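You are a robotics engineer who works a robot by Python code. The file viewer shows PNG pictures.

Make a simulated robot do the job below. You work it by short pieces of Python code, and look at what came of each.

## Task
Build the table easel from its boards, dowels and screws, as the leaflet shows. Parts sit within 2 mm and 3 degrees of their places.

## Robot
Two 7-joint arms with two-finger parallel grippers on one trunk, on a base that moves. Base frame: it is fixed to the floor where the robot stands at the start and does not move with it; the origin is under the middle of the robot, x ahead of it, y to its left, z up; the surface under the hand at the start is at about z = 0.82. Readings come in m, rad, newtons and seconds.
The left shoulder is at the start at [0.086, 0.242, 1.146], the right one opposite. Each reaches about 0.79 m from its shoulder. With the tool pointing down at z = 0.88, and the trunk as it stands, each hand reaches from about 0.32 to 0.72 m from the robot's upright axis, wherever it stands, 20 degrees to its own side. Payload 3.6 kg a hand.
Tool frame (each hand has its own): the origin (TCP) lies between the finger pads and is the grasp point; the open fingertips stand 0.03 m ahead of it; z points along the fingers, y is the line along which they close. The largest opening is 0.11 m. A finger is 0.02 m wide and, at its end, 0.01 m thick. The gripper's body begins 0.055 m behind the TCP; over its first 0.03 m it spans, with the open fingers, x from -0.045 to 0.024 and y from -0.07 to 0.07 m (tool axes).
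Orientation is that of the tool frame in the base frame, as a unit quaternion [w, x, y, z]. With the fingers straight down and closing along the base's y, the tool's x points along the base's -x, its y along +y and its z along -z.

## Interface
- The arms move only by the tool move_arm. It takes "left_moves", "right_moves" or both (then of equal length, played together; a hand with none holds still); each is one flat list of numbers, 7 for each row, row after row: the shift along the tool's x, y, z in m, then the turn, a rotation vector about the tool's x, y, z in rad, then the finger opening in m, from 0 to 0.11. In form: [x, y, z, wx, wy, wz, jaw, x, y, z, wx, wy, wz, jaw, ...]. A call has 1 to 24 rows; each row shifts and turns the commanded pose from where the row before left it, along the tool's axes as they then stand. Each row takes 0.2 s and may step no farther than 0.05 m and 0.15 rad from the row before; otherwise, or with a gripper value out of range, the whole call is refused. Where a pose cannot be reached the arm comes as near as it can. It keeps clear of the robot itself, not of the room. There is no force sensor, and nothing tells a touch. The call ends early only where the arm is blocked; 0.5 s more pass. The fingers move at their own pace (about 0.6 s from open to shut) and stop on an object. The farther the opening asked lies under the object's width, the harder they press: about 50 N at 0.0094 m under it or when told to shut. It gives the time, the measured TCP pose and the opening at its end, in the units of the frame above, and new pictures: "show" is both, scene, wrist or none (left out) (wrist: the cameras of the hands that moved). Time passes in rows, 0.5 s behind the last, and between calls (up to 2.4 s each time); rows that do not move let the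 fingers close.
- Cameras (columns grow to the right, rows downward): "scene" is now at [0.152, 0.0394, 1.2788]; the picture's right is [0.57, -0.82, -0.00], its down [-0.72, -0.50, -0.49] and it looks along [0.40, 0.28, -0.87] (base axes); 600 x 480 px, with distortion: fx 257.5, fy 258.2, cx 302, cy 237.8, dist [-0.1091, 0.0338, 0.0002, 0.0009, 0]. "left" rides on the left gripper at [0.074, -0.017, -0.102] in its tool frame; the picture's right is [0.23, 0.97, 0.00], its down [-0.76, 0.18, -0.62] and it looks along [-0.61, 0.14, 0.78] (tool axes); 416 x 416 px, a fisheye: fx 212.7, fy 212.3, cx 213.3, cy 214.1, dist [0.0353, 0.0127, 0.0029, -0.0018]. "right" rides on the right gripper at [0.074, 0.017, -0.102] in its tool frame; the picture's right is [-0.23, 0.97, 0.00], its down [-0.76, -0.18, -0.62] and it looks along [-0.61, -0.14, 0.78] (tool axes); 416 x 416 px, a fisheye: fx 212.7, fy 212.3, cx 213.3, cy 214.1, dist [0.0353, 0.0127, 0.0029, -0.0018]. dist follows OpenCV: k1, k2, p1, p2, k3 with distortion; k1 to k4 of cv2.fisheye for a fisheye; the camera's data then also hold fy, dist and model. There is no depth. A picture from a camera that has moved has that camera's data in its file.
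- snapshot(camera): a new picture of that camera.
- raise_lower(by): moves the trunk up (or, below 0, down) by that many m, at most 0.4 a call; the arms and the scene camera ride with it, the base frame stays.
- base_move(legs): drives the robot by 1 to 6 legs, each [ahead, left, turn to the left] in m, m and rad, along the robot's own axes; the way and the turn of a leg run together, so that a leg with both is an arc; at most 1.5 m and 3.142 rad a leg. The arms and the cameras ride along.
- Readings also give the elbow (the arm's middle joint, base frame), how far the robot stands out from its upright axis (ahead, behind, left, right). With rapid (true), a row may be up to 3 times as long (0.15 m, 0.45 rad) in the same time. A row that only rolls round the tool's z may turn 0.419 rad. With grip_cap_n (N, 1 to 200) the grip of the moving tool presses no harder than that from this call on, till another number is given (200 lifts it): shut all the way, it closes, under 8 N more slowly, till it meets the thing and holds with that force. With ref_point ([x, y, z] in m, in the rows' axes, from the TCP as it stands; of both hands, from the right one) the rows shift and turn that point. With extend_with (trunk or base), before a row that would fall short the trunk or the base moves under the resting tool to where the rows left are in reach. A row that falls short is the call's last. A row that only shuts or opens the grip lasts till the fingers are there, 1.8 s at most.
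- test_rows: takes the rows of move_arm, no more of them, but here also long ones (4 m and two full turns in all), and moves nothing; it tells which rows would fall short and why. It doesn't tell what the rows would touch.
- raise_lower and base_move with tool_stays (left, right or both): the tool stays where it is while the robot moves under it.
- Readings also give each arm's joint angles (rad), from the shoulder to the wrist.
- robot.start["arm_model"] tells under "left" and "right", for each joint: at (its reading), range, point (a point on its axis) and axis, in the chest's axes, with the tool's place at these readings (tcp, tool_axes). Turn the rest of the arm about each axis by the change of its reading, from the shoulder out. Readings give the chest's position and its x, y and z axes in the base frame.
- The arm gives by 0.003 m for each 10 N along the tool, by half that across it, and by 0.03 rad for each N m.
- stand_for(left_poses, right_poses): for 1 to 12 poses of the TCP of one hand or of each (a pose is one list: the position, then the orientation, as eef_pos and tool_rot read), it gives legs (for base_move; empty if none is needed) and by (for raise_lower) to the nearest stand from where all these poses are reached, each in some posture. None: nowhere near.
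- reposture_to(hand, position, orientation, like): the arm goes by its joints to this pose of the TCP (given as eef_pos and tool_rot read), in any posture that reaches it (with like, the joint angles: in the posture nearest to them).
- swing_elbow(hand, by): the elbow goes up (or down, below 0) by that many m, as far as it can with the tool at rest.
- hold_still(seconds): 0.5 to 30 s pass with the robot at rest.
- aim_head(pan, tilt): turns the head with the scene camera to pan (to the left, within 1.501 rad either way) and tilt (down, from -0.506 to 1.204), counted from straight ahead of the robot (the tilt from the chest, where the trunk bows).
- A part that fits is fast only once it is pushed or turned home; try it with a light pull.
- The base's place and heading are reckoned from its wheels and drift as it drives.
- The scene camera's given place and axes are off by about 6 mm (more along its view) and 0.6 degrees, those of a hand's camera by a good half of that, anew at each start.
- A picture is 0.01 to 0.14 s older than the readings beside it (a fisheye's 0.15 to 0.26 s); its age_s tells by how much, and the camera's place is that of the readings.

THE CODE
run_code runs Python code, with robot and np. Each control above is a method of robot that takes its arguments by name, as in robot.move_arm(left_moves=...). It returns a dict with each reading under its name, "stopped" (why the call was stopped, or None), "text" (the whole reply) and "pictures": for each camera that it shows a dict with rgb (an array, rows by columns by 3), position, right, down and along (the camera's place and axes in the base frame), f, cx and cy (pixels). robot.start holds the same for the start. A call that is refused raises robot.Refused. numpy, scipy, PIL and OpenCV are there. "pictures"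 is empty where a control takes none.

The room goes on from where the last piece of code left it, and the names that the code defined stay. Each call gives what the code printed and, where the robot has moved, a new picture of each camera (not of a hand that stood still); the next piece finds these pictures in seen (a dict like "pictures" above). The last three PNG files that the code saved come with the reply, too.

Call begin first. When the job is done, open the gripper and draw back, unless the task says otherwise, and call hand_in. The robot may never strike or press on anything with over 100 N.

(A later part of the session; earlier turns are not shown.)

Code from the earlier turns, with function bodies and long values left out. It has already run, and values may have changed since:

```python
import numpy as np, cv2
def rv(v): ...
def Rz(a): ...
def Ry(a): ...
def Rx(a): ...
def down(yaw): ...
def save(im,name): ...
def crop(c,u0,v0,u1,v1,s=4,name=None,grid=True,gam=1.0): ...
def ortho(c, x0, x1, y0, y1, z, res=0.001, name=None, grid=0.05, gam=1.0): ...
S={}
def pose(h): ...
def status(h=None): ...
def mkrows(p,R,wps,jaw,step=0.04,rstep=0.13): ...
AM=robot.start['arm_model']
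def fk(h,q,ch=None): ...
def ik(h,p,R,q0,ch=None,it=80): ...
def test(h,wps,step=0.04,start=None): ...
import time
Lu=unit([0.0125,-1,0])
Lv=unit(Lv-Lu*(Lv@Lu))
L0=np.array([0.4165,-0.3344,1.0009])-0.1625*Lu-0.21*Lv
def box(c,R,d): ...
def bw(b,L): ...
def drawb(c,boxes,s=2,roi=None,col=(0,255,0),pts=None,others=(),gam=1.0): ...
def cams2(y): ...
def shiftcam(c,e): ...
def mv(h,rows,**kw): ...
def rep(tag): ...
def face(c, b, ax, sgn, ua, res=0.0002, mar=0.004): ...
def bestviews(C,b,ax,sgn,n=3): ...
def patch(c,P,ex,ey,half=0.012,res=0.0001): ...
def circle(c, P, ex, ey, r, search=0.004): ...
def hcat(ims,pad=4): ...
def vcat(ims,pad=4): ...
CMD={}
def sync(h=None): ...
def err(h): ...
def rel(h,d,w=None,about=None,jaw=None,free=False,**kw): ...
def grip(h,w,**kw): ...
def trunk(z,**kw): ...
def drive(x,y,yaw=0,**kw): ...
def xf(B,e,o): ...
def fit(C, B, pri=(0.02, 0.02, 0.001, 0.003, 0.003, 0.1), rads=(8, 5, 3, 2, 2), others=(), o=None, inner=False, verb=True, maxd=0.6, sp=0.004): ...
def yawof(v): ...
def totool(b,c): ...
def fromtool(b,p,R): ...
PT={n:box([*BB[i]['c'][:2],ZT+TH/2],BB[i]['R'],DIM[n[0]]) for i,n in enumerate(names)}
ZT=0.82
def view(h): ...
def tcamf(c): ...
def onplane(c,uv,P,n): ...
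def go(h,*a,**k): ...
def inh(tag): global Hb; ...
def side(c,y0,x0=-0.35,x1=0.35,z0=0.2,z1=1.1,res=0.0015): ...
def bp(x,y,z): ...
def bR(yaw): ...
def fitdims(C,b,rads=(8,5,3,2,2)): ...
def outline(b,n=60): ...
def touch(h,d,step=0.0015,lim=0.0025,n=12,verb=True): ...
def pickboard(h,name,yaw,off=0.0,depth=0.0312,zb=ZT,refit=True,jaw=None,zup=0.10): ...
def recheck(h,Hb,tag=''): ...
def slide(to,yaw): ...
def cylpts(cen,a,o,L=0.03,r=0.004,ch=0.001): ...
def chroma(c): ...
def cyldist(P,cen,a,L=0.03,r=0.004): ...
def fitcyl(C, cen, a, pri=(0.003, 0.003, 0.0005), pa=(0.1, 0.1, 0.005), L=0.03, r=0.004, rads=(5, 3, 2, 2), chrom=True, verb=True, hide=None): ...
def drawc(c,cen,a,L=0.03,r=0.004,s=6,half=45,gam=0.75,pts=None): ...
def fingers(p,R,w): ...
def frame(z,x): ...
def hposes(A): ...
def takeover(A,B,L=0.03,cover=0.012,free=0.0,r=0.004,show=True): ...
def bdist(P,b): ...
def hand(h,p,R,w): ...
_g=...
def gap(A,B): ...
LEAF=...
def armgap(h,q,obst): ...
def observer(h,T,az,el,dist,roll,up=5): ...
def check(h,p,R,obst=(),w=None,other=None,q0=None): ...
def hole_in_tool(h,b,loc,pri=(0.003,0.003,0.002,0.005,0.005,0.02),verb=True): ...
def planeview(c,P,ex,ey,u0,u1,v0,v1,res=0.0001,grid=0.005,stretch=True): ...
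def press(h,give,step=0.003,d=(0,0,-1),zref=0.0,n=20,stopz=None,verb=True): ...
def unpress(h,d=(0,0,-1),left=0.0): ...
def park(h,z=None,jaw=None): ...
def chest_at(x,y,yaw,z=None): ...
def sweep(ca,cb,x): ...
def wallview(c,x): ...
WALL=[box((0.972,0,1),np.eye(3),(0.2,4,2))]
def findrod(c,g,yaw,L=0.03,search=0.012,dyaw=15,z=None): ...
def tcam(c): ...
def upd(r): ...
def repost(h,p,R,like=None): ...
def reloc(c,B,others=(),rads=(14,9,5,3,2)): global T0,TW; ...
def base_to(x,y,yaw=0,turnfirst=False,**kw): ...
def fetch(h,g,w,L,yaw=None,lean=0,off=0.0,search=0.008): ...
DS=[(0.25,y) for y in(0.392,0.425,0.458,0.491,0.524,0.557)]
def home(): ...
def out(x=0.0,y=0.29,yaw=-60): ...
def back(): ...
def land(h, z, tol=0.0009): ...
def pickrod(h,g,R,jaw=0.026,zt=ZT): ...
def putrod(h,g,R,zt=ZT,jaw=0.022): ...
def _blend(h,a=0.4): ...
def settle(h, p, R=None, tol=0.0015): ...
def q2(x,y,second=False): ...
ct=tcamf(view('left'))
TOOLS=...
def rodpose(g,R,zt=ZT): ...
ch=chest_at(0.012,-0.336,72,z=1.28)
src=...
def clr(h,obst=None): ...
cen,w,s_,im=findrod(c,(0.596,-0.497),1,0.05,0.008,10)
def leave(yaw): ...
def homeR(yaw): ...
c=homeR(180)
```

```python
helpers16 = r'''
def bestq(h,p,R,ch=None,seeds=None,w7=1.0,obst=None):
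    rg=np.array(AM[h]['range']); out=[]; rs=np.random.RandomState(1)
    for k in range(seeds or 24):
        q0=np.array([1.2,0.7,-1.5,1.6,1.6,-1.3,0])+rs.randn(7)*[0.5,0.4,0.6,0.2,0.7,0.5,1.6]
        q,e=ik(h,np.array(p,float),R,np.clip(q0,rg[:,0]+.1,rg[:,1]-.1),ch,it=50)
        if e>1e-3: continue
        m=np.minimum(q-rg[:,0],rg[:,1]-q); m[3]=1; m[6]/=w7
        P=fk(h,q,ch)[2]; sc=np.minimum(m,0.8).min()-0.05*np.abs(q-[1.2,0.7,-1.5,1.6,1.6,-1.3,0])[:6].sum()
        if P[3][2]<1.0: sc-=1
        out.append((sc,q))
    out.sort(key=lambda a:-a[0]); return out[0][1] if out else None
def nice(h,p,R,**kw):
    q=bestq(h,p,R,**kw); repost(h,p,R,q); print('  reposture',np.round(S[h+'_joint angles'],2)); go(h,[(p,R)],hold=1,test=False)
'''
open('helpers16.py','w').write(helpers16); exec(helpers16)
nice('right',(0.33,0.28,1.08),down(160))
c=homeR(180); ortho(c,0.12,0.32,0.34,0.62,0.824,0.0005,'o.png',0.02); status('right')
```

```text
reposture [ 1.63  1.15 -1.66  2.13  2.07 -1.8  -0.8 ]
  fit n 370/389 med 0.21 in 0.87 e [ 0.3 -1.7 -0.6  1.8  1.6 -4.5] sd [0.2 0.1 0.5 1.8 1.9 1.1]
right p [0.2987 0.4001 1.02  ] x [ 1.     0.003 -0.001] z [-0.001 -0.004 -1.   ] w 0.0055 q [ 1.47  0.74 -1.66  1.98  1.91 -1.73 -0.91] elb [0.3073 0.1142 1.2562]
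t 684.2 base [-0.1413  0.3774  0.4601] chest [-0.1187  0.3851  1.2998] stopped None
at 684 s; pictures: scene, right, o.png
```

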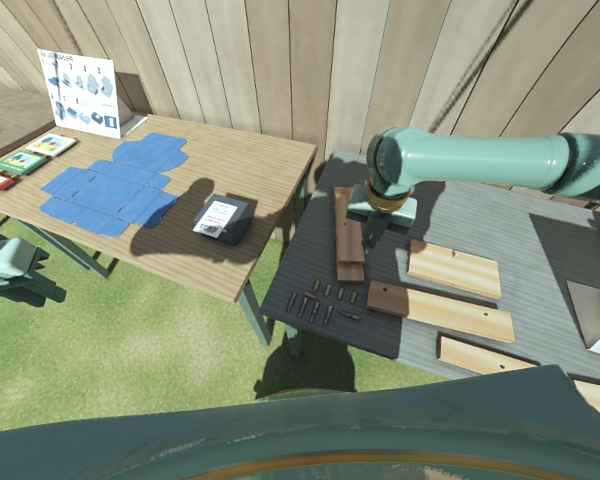

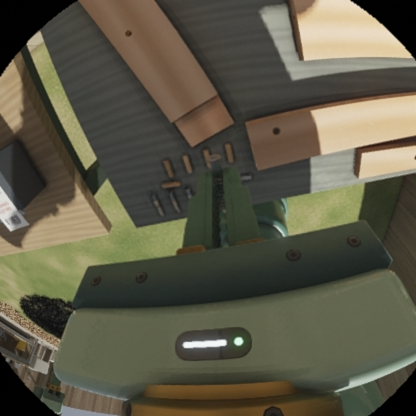

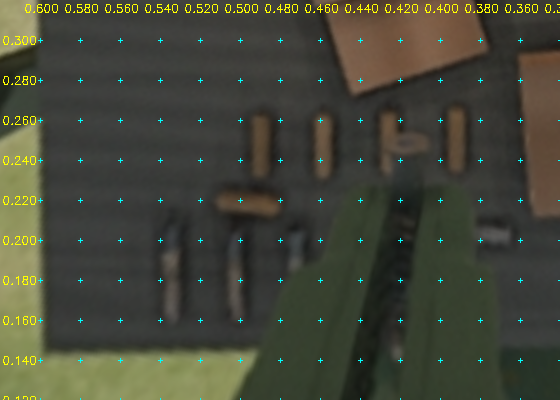

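```python
putrod('right',(0.19,0.566),down(180),jaw=0.018)
def toback(x=-0.005):
    go('right',[((0.30,0.35,1.05),down(90)),(bp(0.36,-0.40,1.12),bR(-40),0.026)]); trunk(1.38)
    drive(x,-0.335,72,turnfirst=True)
toback(); status()
go('right',[((0.62,-0.49,1.17),down(10))]); trunk(1.32); clr('right')
go('right',[((0.71,-0.49,1.07),down(3)@Rx(-6))],hold=2); clr('right'); c=view('right')
cen,w,s_,im=findrod(c,(0.702,-0.476),3,0.03,0.012,10); print(cen,w,s_)
B2=fit(c,TOOLS[0],pri=(0.01,0.01,0.002,0.002,0.002,0.02),others=TOOLS[1:]); print(B2['c'])
save(hcat([im,drawb(c,TOOLS,2,(100,0,416,200))]),'a.png')
```

```text
put; off by [-1.   2.4  0.5]
left p [-0.2799  0.0804  1.157 ] x [-0.137 -0.991 -0.007] z [ 0.006  0.006 -1.   ] w 0.0222 q [ 0.17  1.57 -0.25  2.23  2.06 -1.78  1.39] elb [-0.4993 -0.1082  1.3764]
right p [ 0.4952 -0.1097  1.1987] x [-0.844 -0.536  0.002] z [-0.002 -0.    -1.   ] w 0.0253 q [ 1.44  1.4  -1.35  2.04  2.24 -2.    2.  ] elb [ 0.5631 -0.394   1.369 ]
t 705.0 base [ 0.0086 -0.3344  1.2611] chest [ 0.011  -0.3223  1.3777] stopped None
  right arm clear 0.210 [ 0.8   2.46 -1.61  1.94  2.33 -0.99  0.62] [ 0.413 -0.586  1.485]
  right arm clear 0.228 [ 0.94  2.16 -1.71  1.46  2.53 -1.08  0.51] [ 0.475 -0.568  1.413]
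[ 0.7056 -0.474   0.824 ] 3.5 0.17584076523780823
  fit n 114/130 med 0.23 in 0.82 e [  3.2   5.3  -4.8   0.2   0.3 -12.5] sd [0.2 0.3 0.7 2.  2.  3.6]
[ 0.6842 -0.3767  0.8497]
at 711 s; pictures: scene, right, left, a.png
```

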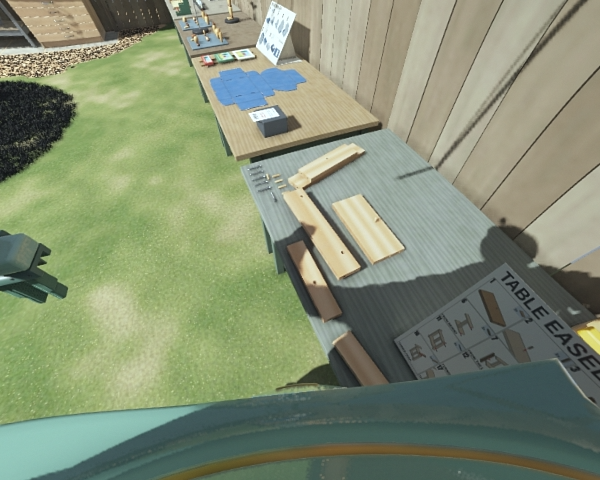

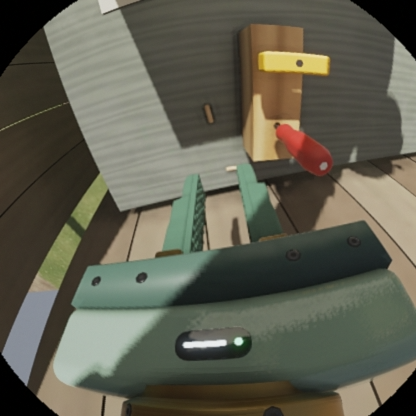

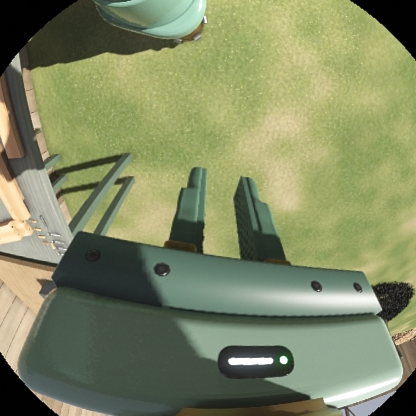

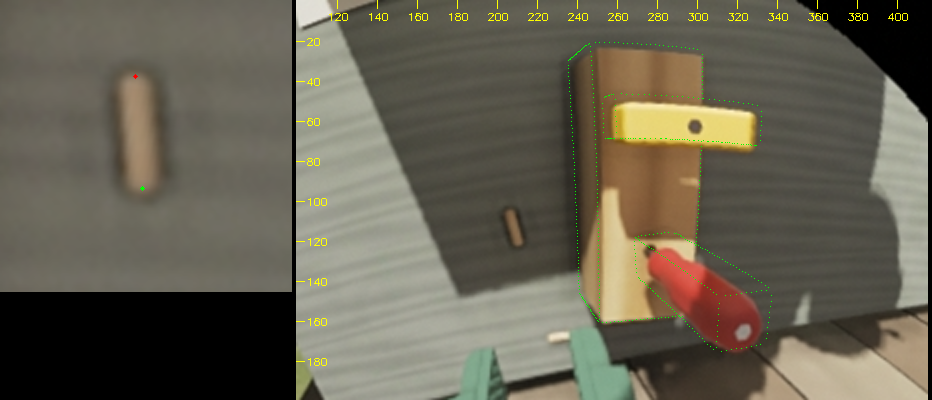

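```python
R=down(3.5)@Rx(-6)
go('right',[((0.705,-0.485,0.94),R,0.021)],step=0.03); assert clr('right')>0.04
pickrod('right',(0.7045,-0.474),R,jaw=0.021,zt=ZT+0.002); clr('right')
assert S['right_width']>0.004
leave(20); trunk(1.30)
nice('right',(0.33,0.28,1.08),down(30))
c=homeR(20); putrod('right',DS[4],down(0),zt=ZT+0.0015,jaw=0.02)
c=homeR(20); ortho(c,0.12,0.32,0.34,0.62,0.824,0.0005,'o.png',0.02)
```

```text
right arm clear 0.158 [ 1.16  1.91 -2.16  1.3   2.57 -0.76  0.3 ] [ 0.514 -0.537  1.346]
 picked; off by [-0.5  0.6 -0.5] width 0.0059
  right arm clear 0.009 [ 2.4   2.33 -2.29  1.18  1.68 -1.51  0.7 ] [ 0.441 -0.568  1.169]
  reposture [ 1.58  1.16 -1.61  2.14  2.08 -1.82  1.46]
  fit n 425/445 med 0.20 in 0.88 e [ 2.7  0.  -0.5  2.7  2.  -0.8] sd [0.1 0.2 0.4 1.7 1.7 0.9]
 put; off by [-0.3 -0.2  1.3]
  fit n 435/444 med 0.22 in 0.85 e [-1.4  2.6 -0.3  2.5  2.1  1.3] sd [0.1 0.2 0.4 1.7 1.7 0.9]
at 751 s; pictures: scene, right, left, o.png
```

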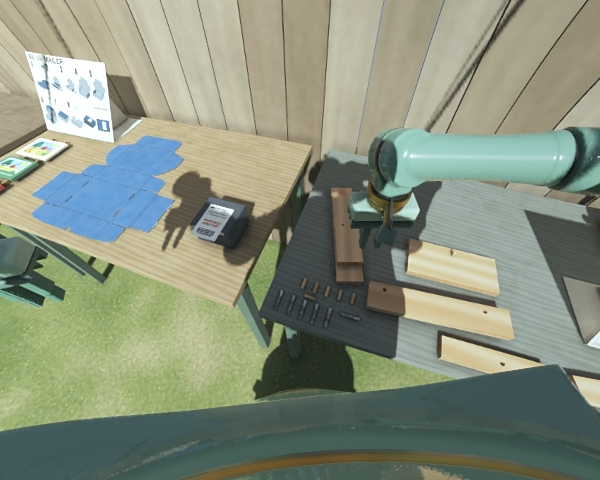

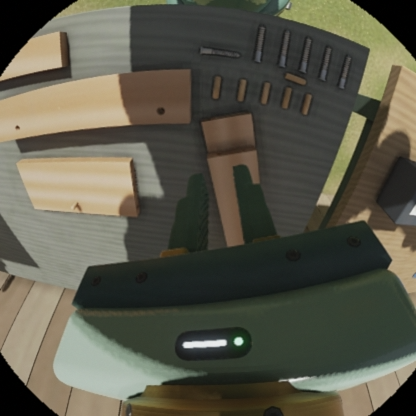

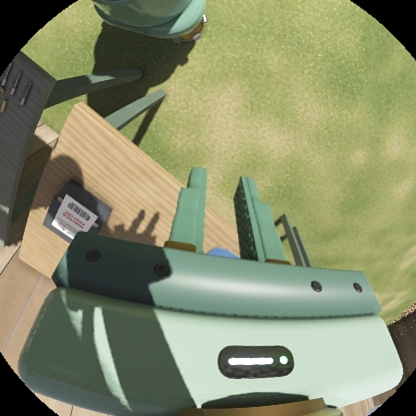

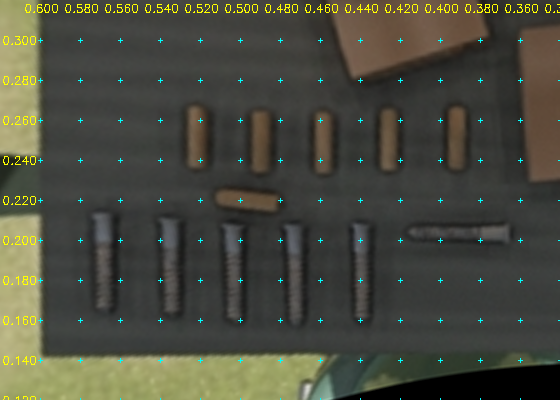

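```python
def swivel_family(h,p,R,ch,n=40,seed=0):
    rg=np.array(AM[h]['range']); rs=np.random.RandomState(seed); out=[]
    for k in range(n):
        q0=np.array([1.0,1.3,-1.5,1.0,0,0,0])+rs.randn(7)*[0.6,0.4,0.7,0.2,1.8,1.0,1.6]
        q,e=ik(h,np.array(p,float),R,np.clip(q0,rg[:,0]+.1,rg[:,1]-.1),ch,it=35)
        if e>1e-3: continue
        P=fk(h,q,ch)[2]; PP=np.vstack([np.linspace(P[i],P[i+1],8) for i in (2,3,4)]); m=np.minimum(q-rg[:,0],rg[:,1]-q); m[3]=1
        out.append((m.min(),min(bdist(PP,b).min() for b in LEAF)-0.05,q))
    return out
t=time.time()
for h,st in [('right',(0.02,-0.33,72)),('right',(0.02,-0.28,58)),('right',(0.02,-0.35,85)),('left',(0.02,-0.35,-75))]:
    ch=chest_at(*st,z=1.28)
    for nm,g,R in [('grasp',(0.81,-0.451),down(60)@Ry(-25)@Rx(4)),('grasp f',(0.81,-0.451),down(240)@Ry(25)@Rx(-4)),('rake',(0.828,-0.455),down(25)@Ry(-28)),('rake f',(0.828,-0.455),down(205)@Ry(28))]:
        p=rodpose(g,R); o=swivel_family(h,p,R,ch,16); o=[a for a in o if a[1]>0.06]; o.sort(key=lambda a:-a[0]); Hd=hand(h,p,R,0.026 if nm[0]=='g' else 0)
        print(h,st,nm,'tools %.3f wall %.3f'%(gap(Hd,TOOLS),gap(Hd,WALL)),[(round(a[0],2),round(a[1],3),a[2].round(1).tolist()) for a in o[:2]])
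print(time.time()-t)
```

```text
right (0.02, -0.33, 72) grasp tools 0.010 wall 0.011 [(np.float64(0.78), np.float64(0.099), [0.3, 1.5, -1.8, 0.8, 0.6, 0.7, 1.0]), (np.float64(0.6), np.float64(0.099), [0.0, 1.5, -1.5, 0.8, -2.3, -0.7, -1.7])]
right (0.02, -0.33, 72) grasp f tools 0.010 wall 0.007 [(np.float64(0.9), np.float64(0.099), [0.1, 1.5, -1.6, 0.8, 0.5, 0.7, -2.1]), (np.float64(0.73), np.float64(0.099), [0.3, 1.5, -1.8, 0.8, 0.6, 0.7, -2.1])]
right (0.02, -0.33, 72) rake tools -0.001 wall 0.012 [(np.float64(0.69), np.float64(0.11), [0.4, 1.5, -1.9, 1.0, 0.8, 0.4, 1.5]), (np.float64(0.67), np.float64(0.11), [0.1, 1.5, -1.5, 1.0, -2.2, -0.4, -1.4])]
right (0.02, -0.33, 72) rake f tools -0.000 wall -0.009 [(np.float64(0.91), np.float64(0.11), [0.2, 1.5, -1.7, 1.0, 0.8, 0.4, -1.6]), (np.float64(0.87), np.float64(0.11), [0.3, 1.5, -1.7, 1.0, 0.8, 0.4, -1.6])]
right (0.02, -0.28, 58) grasp tools 0.010 wall 0.011 [(np.float64(1.0), np.float64(0.068), [0.5, 1.4, -1.5, 0.7, -0.4, 0.7, 1.5]), (np.float64(0.24), np.float64(0.079), [1.0, 1.3, -2.3, 0.7, -2.6, -0.8, -1.5])]
right (0.02, -0.28, 58) grasp f tools 0.010 wall 0.007 [(np.float64(1.0), np.float64(0.063), [0.4, 1.4, -1.2, 0.7, -0.5, 0.7, -1.6]), (np.float64(0.88), np.float64(0.07), [0.7, 1.4, -1.7, 0.7, -0.2, 0.7, -1.7])]
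right (0.02, -0.28, 58) rake tools -0.001 wall 0.012 [(np.float64(0.58), np.float64(0.086), [0.9, 1.4, -2.0, 0.8, -0.2, 0.4, 2.2]), (np.float64(0.15), np.float64(0.075), [0.4, 1.4, -1.3, 0.8, 2.7, -0.4, -0.5])]
right (0.02, -0.28, 58) rake f tools -0.000 wall -0.009 [(np.float64(1.0), np.float64(0.071), [0.2, 1.4, -1.1, 0.8, -0.8, 0.4, -0.7]), (np.float64(1.0), np.float64(0.075), [0.4, 1.4, -1.3, 0.8, -0.6, 0.4, -0.7])]
right (0.02, -0.35, 85) grasp tools 0.010 wall 0.011 [(np.float64(0.39), np.float64(0.071), [-0.1, 1.4, -2.2, 0.7, 1.2, 1.1, 0.8]), (np.float64(0.03), np.float64(0.063), [0.1, 1.3, -2.5, 0.7, -1.1, -1.2, -1.7])]
right (0.02, -0.35, 85) grasp f tools 0.010 wall 0.007 [(np.float64(0.58), np.float64(0.074), [-0.2, 1.4, -2.0, 0.7, -1.4, -1.1, 1.4]), (np.float64(0.38), np.float64(0.071), [-0.1, 1.4, -2.2, 0.7, 1.3, 1.1, -2.4])]
right (0.02, -0.35, 85) rake tools -0.001 wall 0.012 [(np.float64(0.53), np.float64(0.091), [-0.0, 1.4, -2.0, 0.9, 1.4, 0.8, 1.2]), (np.float64(0.03), np.float64(0.084), [0.3, 1.4, -2.5, 0.9, 1.5, 0.9, 1.2])]
right (0.02, -0.35, 85) rake f tools -0.000 wall -0.009 [(np.float64(0.64), np.float64(0.092), [-0.1, 1.5, -1.9, 0.9, -1.4, -0.8, 1.6]), (np.float64(0.51), np.float64(0.091), [-0.0, 1.4, -2.1, 0.9, 1.4, 0.8, -1.9])]
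left (0.02, -0.35, -75) grasp tools 0.010 wall 0.011 [(np.float64(0.63), np.float64(0.064), [1.0, 1.1, -1.8, 0.7, 1.8, -1.2, 2.4]), (np.float64(0.09), np.float64(0.08), [1.3, 1.1, -2.5, 0.7, -1.4, 1.0, -1.4])]
left (0.02, -0.35, -75) grasp f tools 0.010 wall 0.020 [(np.float64(0.63), np.float64(0.069), [1.1, 1.1, -1.9, 0.7, -1.8, 1.1, 1.7])]
left (0.02, -0.35, -75) rake tools -0.001 wall 0.012 [(np.float64(0.67), np.float64(0.067), [0.8, 1.2, -1.5, 0.9, -2.2, 1.0, -1.8]), (np.float64(0.3), np.float64(0.089), [1.3, 1.2, -2.3, 0.9, 1.8, -0.8, 1.9])]
left (0.02, -0.35, -75) rake f tools -0.000 wall 0.005 [(np.float64(0.82), np.float64(0.075), [1.0, 1.2, -1.7, 0.9, 1.6, -0.9, -1.2]), (np.float64(0.53), np.float64(0.083), [1.2, 1.2, -2.0, 0.9, 1.7, -0.9, -1.2])]
2.7810885906219482
at 751 s; pictures: none, as the robot has not moved
```

```python
RG=down(60)@Ry(-25)@Rx(4); pg=rodpose((0.81,-0.451),RG)
q=np.array([0.3,1.5,-1.8,0.8,0.6,0.7,1.0])
for zc,p in [(1.28,pg),(1.28,pg+[0,0,0.03]),(1.28,np.array([0.77,-0.50,0.94])),(1.28,np.array([0.72,-0.52,1.05])),(1.32,np.array([0.70,-0.52,1.15])),(1.38,np.array([0.70,-0.52,1.21]))]:
    ch=chest_at(0.02,-0.33,72,z=zc); q,e=ik('right',p,RG,q,ch); P=fk('right',q,ch)[2]; PP=np.vstack([np.linspace(P[i],P[i+1],8) for i in (2,3,4)])
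    print(p,q.round(2),round(e,4),'leaf %.3f tools %.3f'%(min(bdist(PP,b).min() for b in LEAF)-0.05,gap(hand('right',p,RG,0.03),TOOLS)))
rel_=Rz(-72)@np.array([0.68,-0.19,1.21]); hd=np.degrees(S['robot x, y, heading'][2])
go('right',[(bp(0.36,-0.40,1.12),bR(-20),0.03)]); trunk(1.38)
repost('right',bp(*rel_),Rz(hd-72)@RG,q); status('right')
```

```text
[ 0.8064 -0.4531  0.8513] [ 0.29  1.5  -1.82  0.82  0.56  0.75  1.02] 0.0 leaf 0.099 tools 0.008
[ 0.8064 -0.4531  0.8813] [ 0.33  1.61 -1.8   0.95  0.5   0.71  1.05] 0.0001 leaf 0.125 tools 0.009
[ 0.77 -0.5   0.94] [ 0.29  1.84 -1.88  1.24  0.68  0.76  0.8 ] 0.0 leaf 0.169 tools 0.050
[ 0.72 -0.52  1.05] [ 0.25  2.21 -1.87  1.58  0.61  0.82  0.75] 0.0 leaf 0.184 tools 0.089
[ 0.7  -0.52  1.15] [ 0.19  2.39 -1.86  1.69  0.54  0.9   0.77] 0.0001 leaf 0.239 tools 0.141
[ 0.7  -0.52  1.21] [ 0.19  2.39 -1.86  1.69  0.54  0.9   0.77] 0.0001 leaf 0.289 tools 0.191
right p [ 0.1793 -0.2449  1.211 ] x [-0.886 -0.193 -0.421] z [ 0.426  0.017 -0.905] w 0.03 q [ 0.14  2.39 -1.82  1.7   0.53  0.87  0.81] elb [ 0.0595 -0.0442  1.5833]
t 758.0 base [-0.1353  0.3885  0.4195] chest [-0.1262  0.391   1.381 ] stopped None
at 758 s; pictures: scene, right, left
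```

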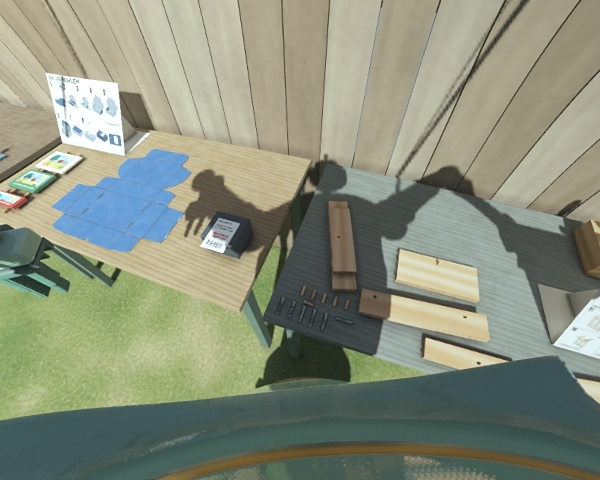

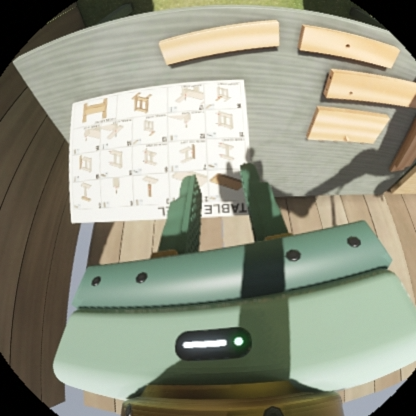

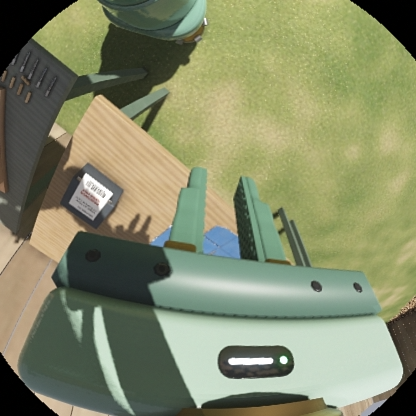

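```python
c=view('right'); corners=[L0+u*Lu+v*Lv for u,v in[(-0.006,0.003),(0.414,0.003),(-0.006,0.3),(0.414,0.3)]]
im0=drawb(c,[],2,(40,50,280,240),pts=np.array(corners))
drive(-0.02,-0.33,72,turnfirst=True); status()
trunk(1.30)
go('left',[(np.array([0.0,0.15,1.02]),down(72+30)),(np.array([0.10,0.12,0.98]),down(72+18))],hold=2); c=view('left'); status('left')
save(hcat([im0,planeview(c,(0,-0.33,0),(1,0,0),(0,0,1),-0.15,0.3,0.55,1.0,0.0008,0.05,False)]),'a.png')
```

```text
left p [-0.3019  0.0744  1.1608] x [-0.123 -0.992 -0.01 ] z [ 0.001  0.01  -1.   ] w 0.0222 q [-0.28  2.24 -0.2   2.23  2.08 -0.89  0.99] elb [-0.4408 -0.079   1.554 ]
right p [ 0.6728 -0.5174  1.2112] x [-0.444 -0.791 -0.421] z [ 0.27   0.33  -0.905] w 0.03 q [ 0.15  2.39 -1.82  1.7   0.53  0.87  0.81] elb [ 0.4459 -0.4778  1.5875]
t 765.7 base [-0.01   -0.3383  1.2765] chest [-0.005  -0.3258  1.381 ] stopped None
left p [0.1031 0.1207 0.981 ] x [ 0.006 -1.    -0.001] z [ 0.004  0.001 -1.   ] w 0.0222 q [ 1.07  0.18 -1.17  1.43  1.72 -2.15  2.14] elb [-0.1764  0.045   1.1445]
t 772.3 base [-0.01   -0.3381  1.2765] chest [-0.001  -0.3137  1.2991] stopped None
at 772 s; pictures: scene, right, left, a.png
```

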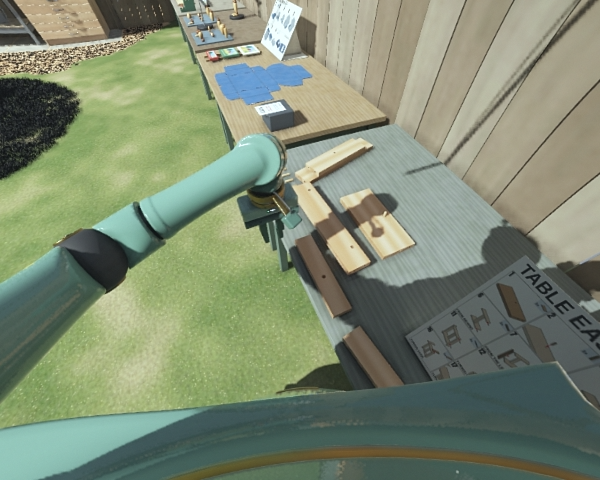

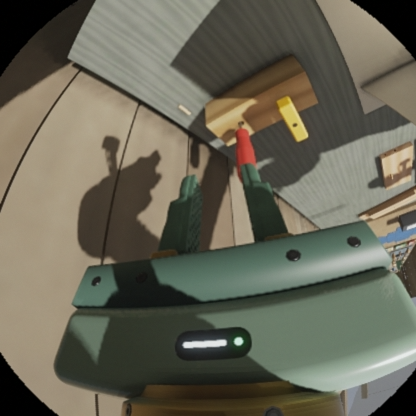

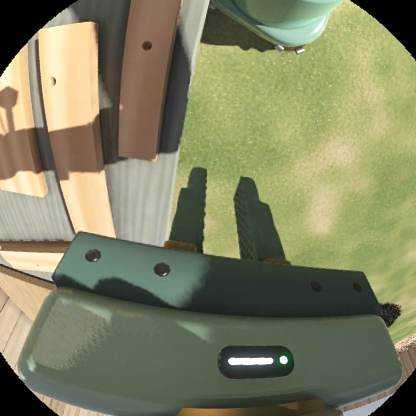

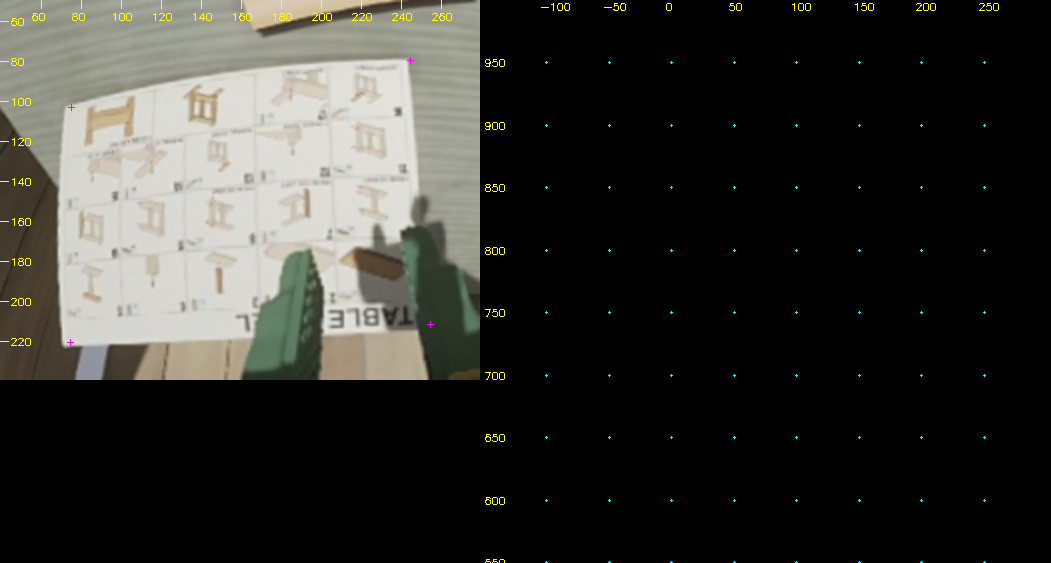

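```python
go('left',[(np.array([0.08,0.10,0.98]),down(0)),(np.array([0.08,0.02,0.98]),down(-90)@Ry(-12))],hold=2); c=view('left'); status('left')
save(planeview(c,(0,-0.338,0),(1,0,0),(0,0,1),-0.2,0.3,0.45,0.95,0.0008,0.05,False),'a.png')
```

```text
left p [0.0772 0.0181 0.9806] x [ 0.006  0.979 -0.206] z [-0.006 -0.206 -0.979] w 0.0222 q [ 0.88  0.22 -1.09  1.72  2.   -2.42 -0.65] elb [-0.1989  0.0156  1.0979]
t 779.0 base [-0.01   -0.3381  1.2765] chest [-0.0012 -0.3139  1.2996] stopped None
at 779 s; pictures: scene, left, a.png
```

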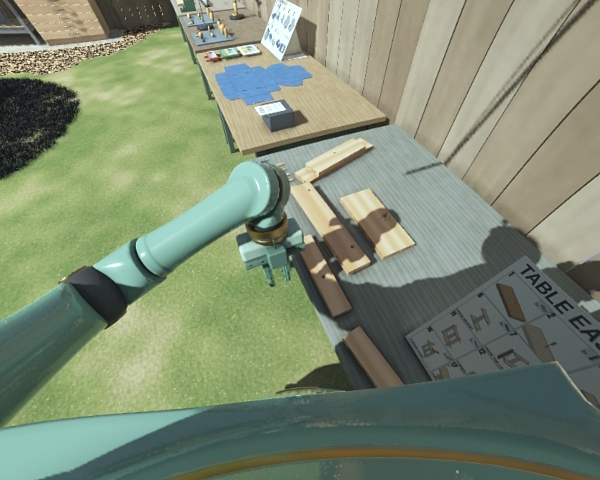

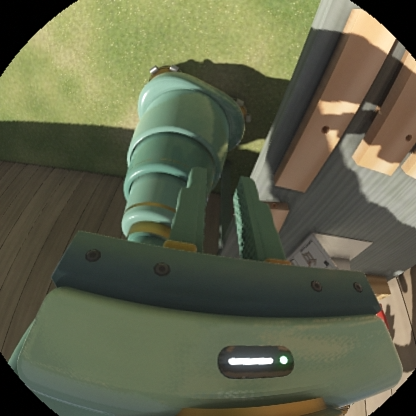

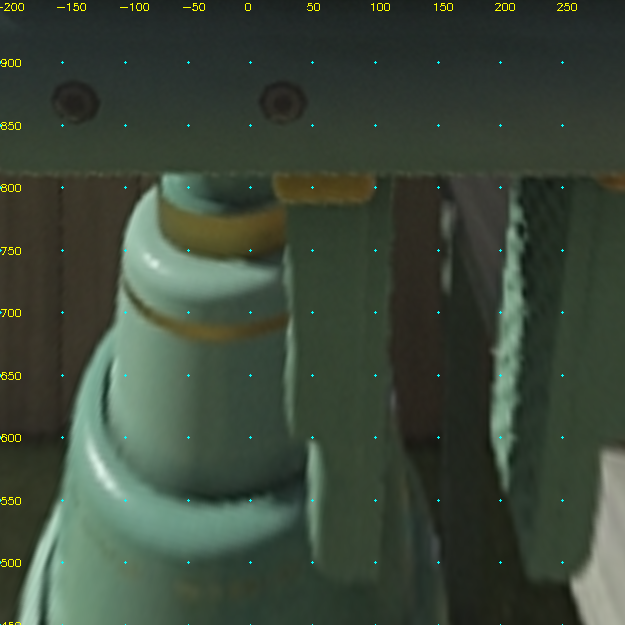

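```python
go('left',[(np.array([0.0,0.12,1.02]),down(30))]); nice('left',bp(0.31,0.40,1.08),bR(10))
drive(0.016,-0.335,73); trunk(1.28); status('right')
go('right',[((0.72,-0.52,1.05),RG)],step=0.025); assert clr('right')>0.05
go('right',[((0.77,-0.50,0.94),RG)],step=0.025,hold=2); assert clr('right')>0.05
c=view('right'); cen,w,s_,im=findrod(c,(0.81,-0.449),88,0.03,0.012,10); print(cen,w,s_)
save(hcat([im,drawb(c,TOOLS,2,(100,0,416,260),pts=np.array([[0.872,y,0.82] for y in np.arange(-0.6,-0.3,0.02)]))]),'a.png')
```

```text
reposture [ 1.16  1.61 -1.21  2.26  2.06 -1.77  1.39]
right p [ 0.6981 -0.5158  1.109 ] x [-0.445 -0.79  -0.421] z [ 0.27   0.33  -0.905] w 0.03 q [ 0.18  2.37 -1.87  1.68  0.57  0.92  0.73] elb [ 0.4782 -0.4585  1.4807]
t 788.1 base [ 0.0173 -0.3376  1.2685] chest [ 0.0253 -0.3081  1.282 ] stopped None
  right arm clear 0.185 [ 0.25  2.19 -1.9   1.56  0.63  0.85  0.72] [ 0.509 -0.473  1.437]
  right arm clear 0.170 [ 0.28  1.82 -1.9   1.2   0.7   0.8   0.78] [ 0.553 -0.466  1.33 ]
[ 0.8172 -0.4454  0.824 ] 87.0 0.14939109981060028
at 791 s; pictures: scene, right, left, a.png
```

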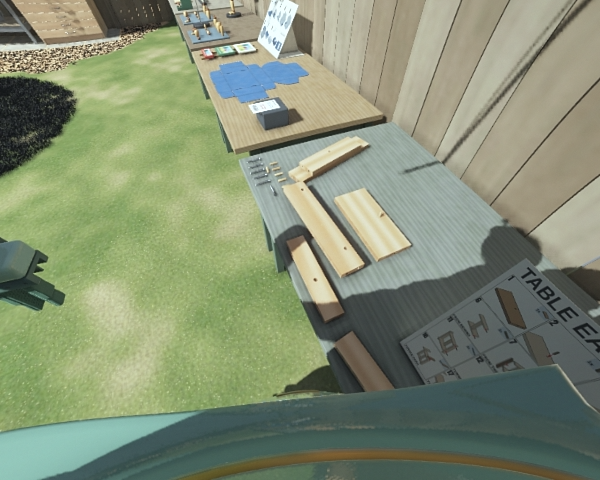

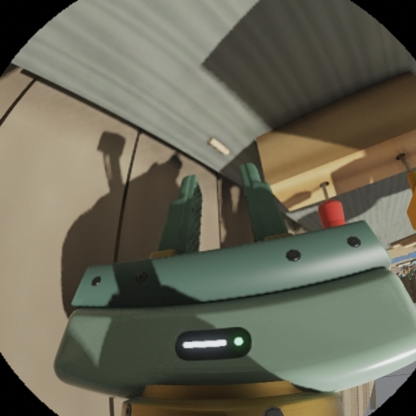

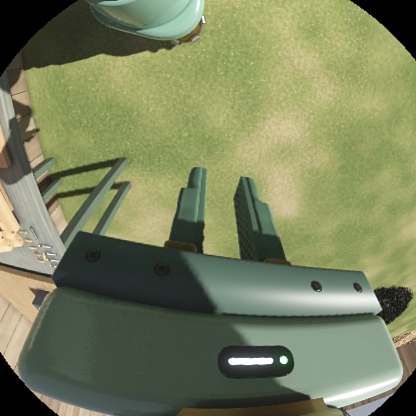

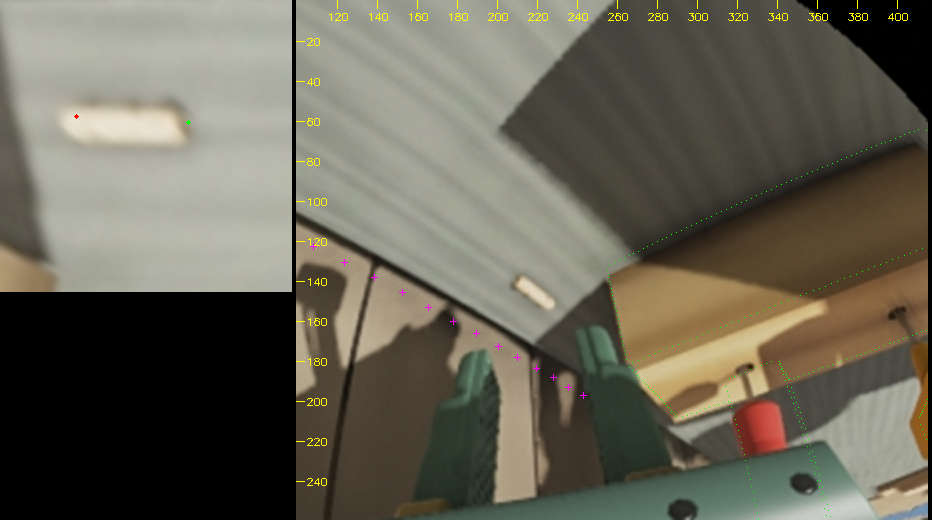

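```python
sh=np.array([0.006,0.005,0]); TOOLS=[box(b['c']+sh,b['R'],b['d']) for b in TOOLS]
g=(0.816,-0.446); pg=rodpose(g,RG,ZT+0.0015); Hd=hand('right',pg,RG,0.03); print(gap(Hd,TOOLS),0.879-max(bw(b,_g)[:,0].max() for b in Hd))
go('right',[(pg+[-0.005,-0.008,0.04],RG)],step=0.02); assert clr('right')>0.05
go('right',[(pg+[0,0,0.012],RG)],step=0.015,hold=2); assert clr('right')>0.05
c=view('right'); a=drawc(c,(0.816,-0.444,0.824),(0.05,1,0),s=4,half=60)
go('right',[(pg+[0,0,0.003],RG)],hold=1); land('right',pg[2]); print(pose('right')[0]-pg,err('right')); clr('right')
print(grip('right',0.0))
rel('right',(-0.004,-0.008,0.03),step=0.015); clr('right')
c=view('right'); save(hcat([a,crop(c,160,120,280,240,4,gam=0.75)]),'a.png'); print(S['right_width'])
```

```text
0.008461618337542845 0.011876797357451507
  right arm clear 0.129 [ 0.25  1.62 -1.76  0.92  0.53  0.77  1.03] [ 0.558 -0.455  1.266]
  right arm clear 0.103 [ 0.24  1.51 -1.75  0.79  0.52  0.78  1.06] [ 0.558 -0.445  1.232]
[-0.0003  0.0001 -0.0003] (array([0.    , 0.0001, 0.0001]), array([ 0.    , -0.0022, -0.0015]))
  right arm clear 0.092 [ 0.22  1.47 -1.75  0.74  0.54  0.79  1.05] [ 0.556 -0.445  1.219]
0.0059
  right arm clear 0.121 [ 0.22  1.58 -1.74  0.88  0.56  0.77  1.01] [ 0.559 -0.452  1.256]
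0.0059
at 797 s; pictures: scene, right, a.png
```

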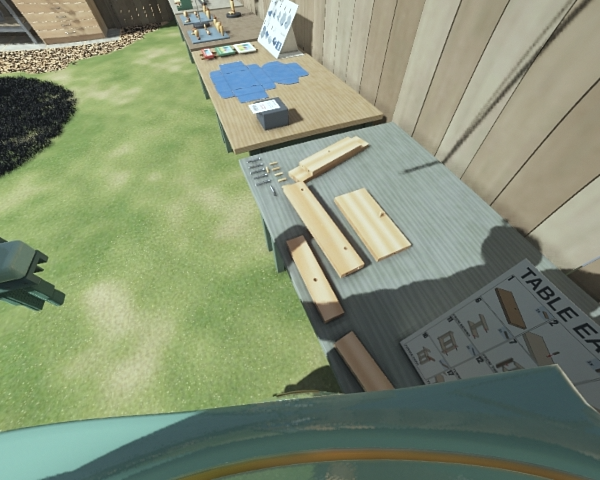

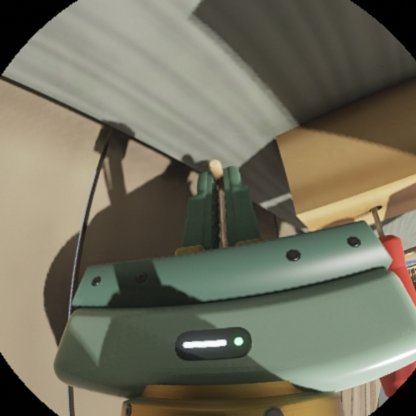

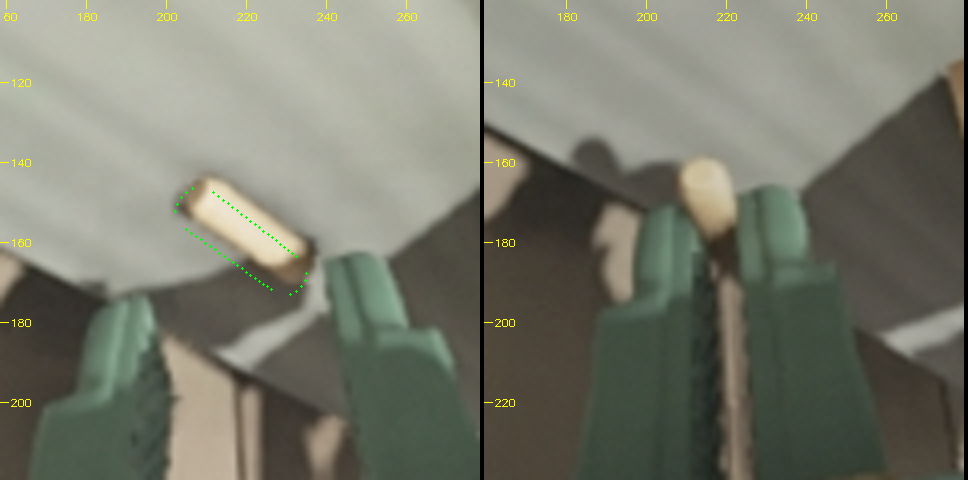

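```python
go('right',[((0.77,-0.50,0.94),RG),((0.72,-0.52,1.05),RG),((0.69,-0.52,1.11),RG)],step=0.025); clr('right')
drive(-0.02,-0.335,73); trunk(1.38); drive(-0.14,0.38,25); print(S['right_width'])
nice('right',(0.28,0.0,1.2),down(10)@Ry(-25)); trunk(1.30)
go('right',[((0.30,0.36,1.02),down(20)@Ry(-25))],step=0.03,hold=2); c=view('right'); reloc(c,[PT[n] for n in('U1','U2','L','T')],[PT['F1']])
putrod('right',DS[5],down(0)@Ry(-25),zt=ZT+0.0015,jaw=0.02)
c=homeR(20); ortho(c,0.12,0.32,0.34,0.62,0.824,0.0005,'o.png',0.02)
```

```text
right arm clear 0.201 [ 0.17  2.38 -1.9   1.71  0.61  0.94  0.68] [ 0.478 -0.457  1.486]
0.0059
Traceback (most recent call last):
  File "code95", line 4, in <module>
    nice('right',(0.28,0.0,1.2),down(10)@Ry(-25)); trunk(1.30)
    ~~~~^^^^^^^^^^^^^^^^^^^^^^^^^^^^^^^^^^^^^^^^^
Refused: it found no way there; nothing moved
at 811 s; pictures: scene, right, left
```

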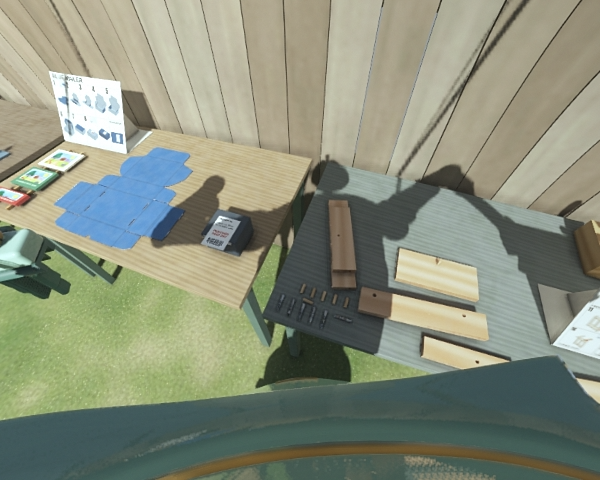

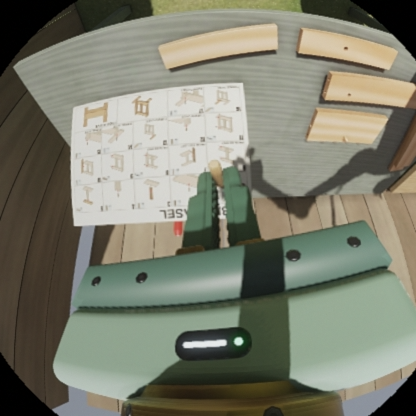

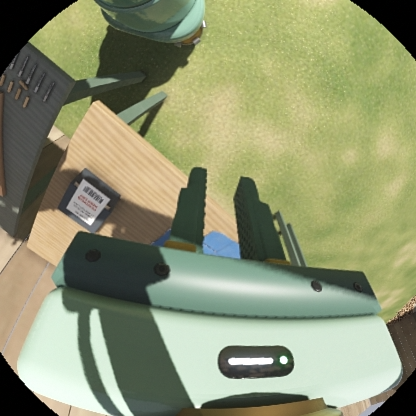

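```python
status('right'); p,R=pose('right')
def nice(h,p,R,**kw):
    q=bestq(h,p,R,**kw); print('  want',None if q is None else q.round(2)); repost(h,p,R,q); print('  reposture',np.round(S[h+'_joint angles'],2)); go(h,[(p,R)],hold=1,test=False)
for pp,RR in [(bp(0.36,-0.40,1.14),bR(-10)),(bp(0.42,-0.40,1.12),bR(-10)@Ry(-25)),(p,R)]:
    try: nice('right',pp,RR); break
    except robot.Refused as e: print(e)
status('right')
```

```text
right p [ 0.1762 -0.2435  1.2071] x [-0.886 -0.182 -0.427] z [ 0.431  0.016 -0.902] w 0.0059 q [ 0.11  2.39 -1.85  1.72  0.61  0.9   0.72] elb [ 0.073  -0.0413  1.5842]
t 811.3 base [-0.1298  0.388   0.4305] chest [-0.1238  0.3903  1.3802] stopped None
  want [ 1.37  1.38 -1.48  2.    2.02 -1.77  1.35]
it found no way there; nothing moved
  want [ 1.26  1.39 -1.49  2.07  1.39 -1.31  1.36]
it found no way there; nothing moved
  want [-0.53  2.27 -1.8   1.72 -1.35 -1.43 -2.02]
it found no way there; nothing moved
right p [ 0.1762 -0.2435  1.2071] x [-0.886 -0.182 -0.427] z [ 0.431  0.016 -0.902] w 0.0059 q [ 0.11  2.39 -1.85  1.72  0.61  0.9   0.72] elb [ 0.073  -0.0413  1.5842]
t 811.3 base [-0.1298  0.388   0.4305] chest [-0.1238  0.3903  1.3802] stopped None
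at 811 s; pictures: scene
```

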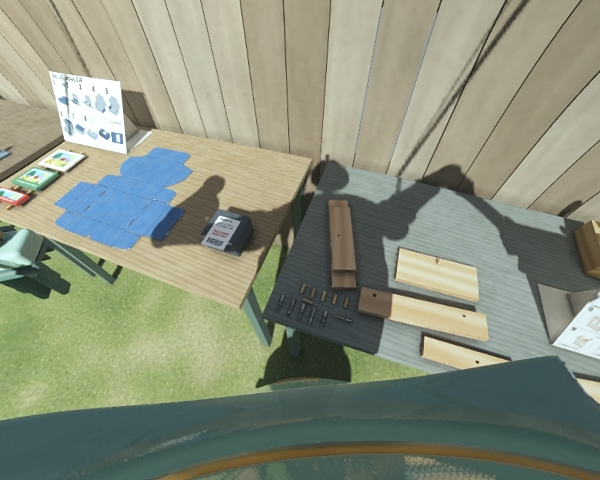

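```python
def simpath(h,wps,ch=None,obst=None,verb=True):
    p,R=CMD[h]; q=np.array(S[h+'_joint angles']); rows,_=mkrows(p,R,wps,0,0.03,0.1); worst=0
    for w in rows:
        p=p+R@np.array(w[:3]); R=R@rv(w[3:6]); q,e=ik(h,p,R,q,ch,it=20); worst=max(worst,e)
    if verb: print('  sim end',q.round(2),'worst %.4f'%worst)
    return q
for yaw in (0,180):
    Rf=down(yaw)@Ry(-25)
    wps=[((0.30,-0.05,1.15),down(yaw/2+10)@Ry(-25)),((0.32,0.30,1.05),Rf),((0.25,0.557,0.95),Rf)]
    simpath('right',wps); test('right',wps,start=CMD['right'])
```

```text
sim end [ 0.76  0.08 -1.36  1.44  0.94 -1.96  2.34] worst 0.0003
6 every row is in reach
  sim end [-1.12  2.54  0.61  1.96 -0.99  0.67  0.93] worst 0.2348
10 every row is in reach
at 811 s; pictures: scene
```

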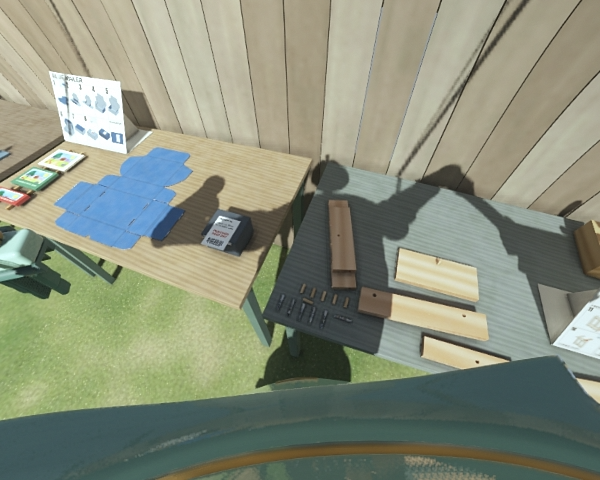

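```python
go('right',[((0.30,-0.05,1.15),down(10)@Ry(-25))],step=0.025); status('right'); trunk(1.30)
go('right',[((0.30,0.33,1.02),down(10)@Ry(-25))],step=0.03,hold=2); c=view('right'); reloc(c,[PT[n] for n in('U1','U2','L','T')],[PT['F1']]); status('right')
putrod('right',DS[5],down(0)@Ry(-25),zt=ZT+0.001,jaw=0.02)
c=homeR(20); ortho(c,0.12,0.32,0.34,0.62,0.824,0.0005,'o.png',0.02); status('right')
```

```text
right p [ 0.2981 -0.0484  1.15  ] x [-0.894 -0.156 -0.419] z [ 0.412  0.076 -0.908] w 0.0059 q [ 0.06  2.37 -1.21  2.16  1.17  0.12  0.85] elb [ 0.0986 -0.0387  1.5868]
t 814.3 base [-0.1298  0.388   0.4325] chest [-0.1237  0.3905  1.3801] stopped None
TEST: right hand would fall short: row 6, 7, 8, 9, 11 (row 6: joint 4 at its end (1 is at the shoulder); short by 0.007 m and 0.0 rad; another posture of the arm reaches the last pose; with extend_with the robot looks for a place from which the rows are in reach)
Traceback (most recent call last):
  File "code98", line 3, in <module>
    go('right',[((0.30,0.33,1.02),down(10)@Ry(-25))],step=0.03,hold=2); c=view('right'); reloc(c,[PT[n] for n in('U1','U2','L','T')],[PT['F1']]); status('right')
    ~~^^^^^^^^^^^^^^^^^^^^^^^^^^^^^^^^^^^^^^^^^^^^^^^^^^^^^^^^^^^^^^^^
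RuntimeError: falls short
at 816 s; pictures: scene, right, left
```

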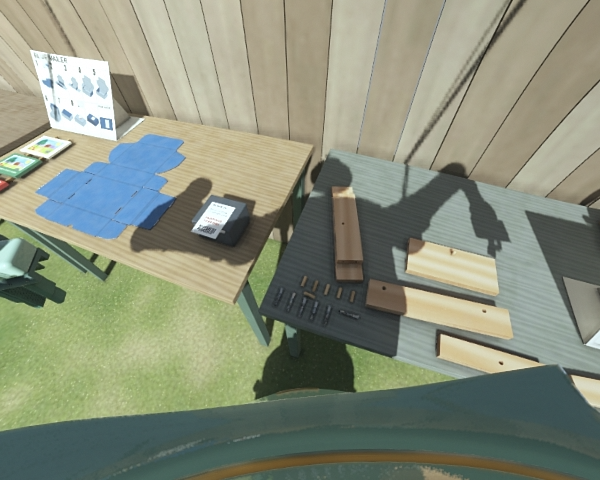

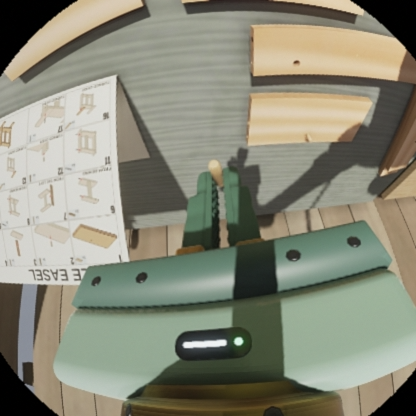

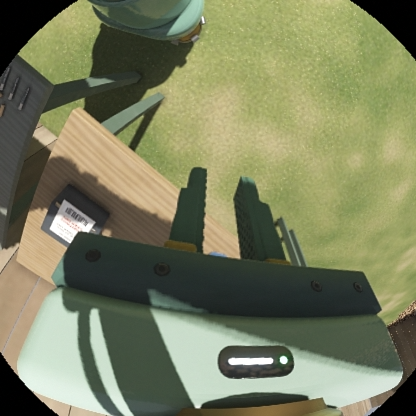

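```python
go('right',[((0.41,0.12,1.03),down(10)@Ry(-25)),((0.38,0.38,1.0),down(10)@Ry(-25))],step=0.03,hold=2); c=view('right'); reloc(c,[PT[n] for n in('U1','U2','L','T')],[PT['F1']]); status('right')
putrod('right',DS[5],down(0)@Ry(-25),zt=ZT+0.001,jaw=0.02)
c=homeR(20); ortho(c,0.12,0.32,0.34,0.62,0.824,0.0005,'o.png',0.02); status('right')
```

```text
fit n 405/428 med 0.25 in 0.82 e [  7.6   0.3  -0.1  -0.2   0.3 -13.1] sd [0.2 0.1 0.3 1.3 1.8 0.9]
right p [0.3722 0.3789 0.9974] x [-0.89  -0.168 -0.425] z [ 0.417  0.083 -0.905] w 0.0059 q [ 0.66  0.65 -0.79  2.02  1.24 -2.13  1.85] elb [0.2224 0.0919 1.0959]
t 820.3 base [-0.1383  0.3807  0.4455] chest [-0.1208  0.388   1.3005] stopped None
 put; off by [ 0.1  1.4 -2.1]
  fit n 435/441 med 0.21 in 0.87 e [ 1.1  0.5 -0.6  2.4  1.8 11.4] sd [0.1 0.2 0.4 1.7 1.7 0.9]
right p [0.3007 0.3988 1.019 ] x [-0.942 -0.335 -0.006] z [ 0.006  0.002 -1.   ] w 0.0204 q [ 0.89  0.62 -0.95  1.96  1.98 -2.43  2.09] elb [0.2585 0.1226 1.1311]
t 829.8 base [-0.1386  0.3864  0.4341] chest [-0.1213  0.3928  1.3017] stopped None
at 830 s; pictures: scene, right, o.png
```

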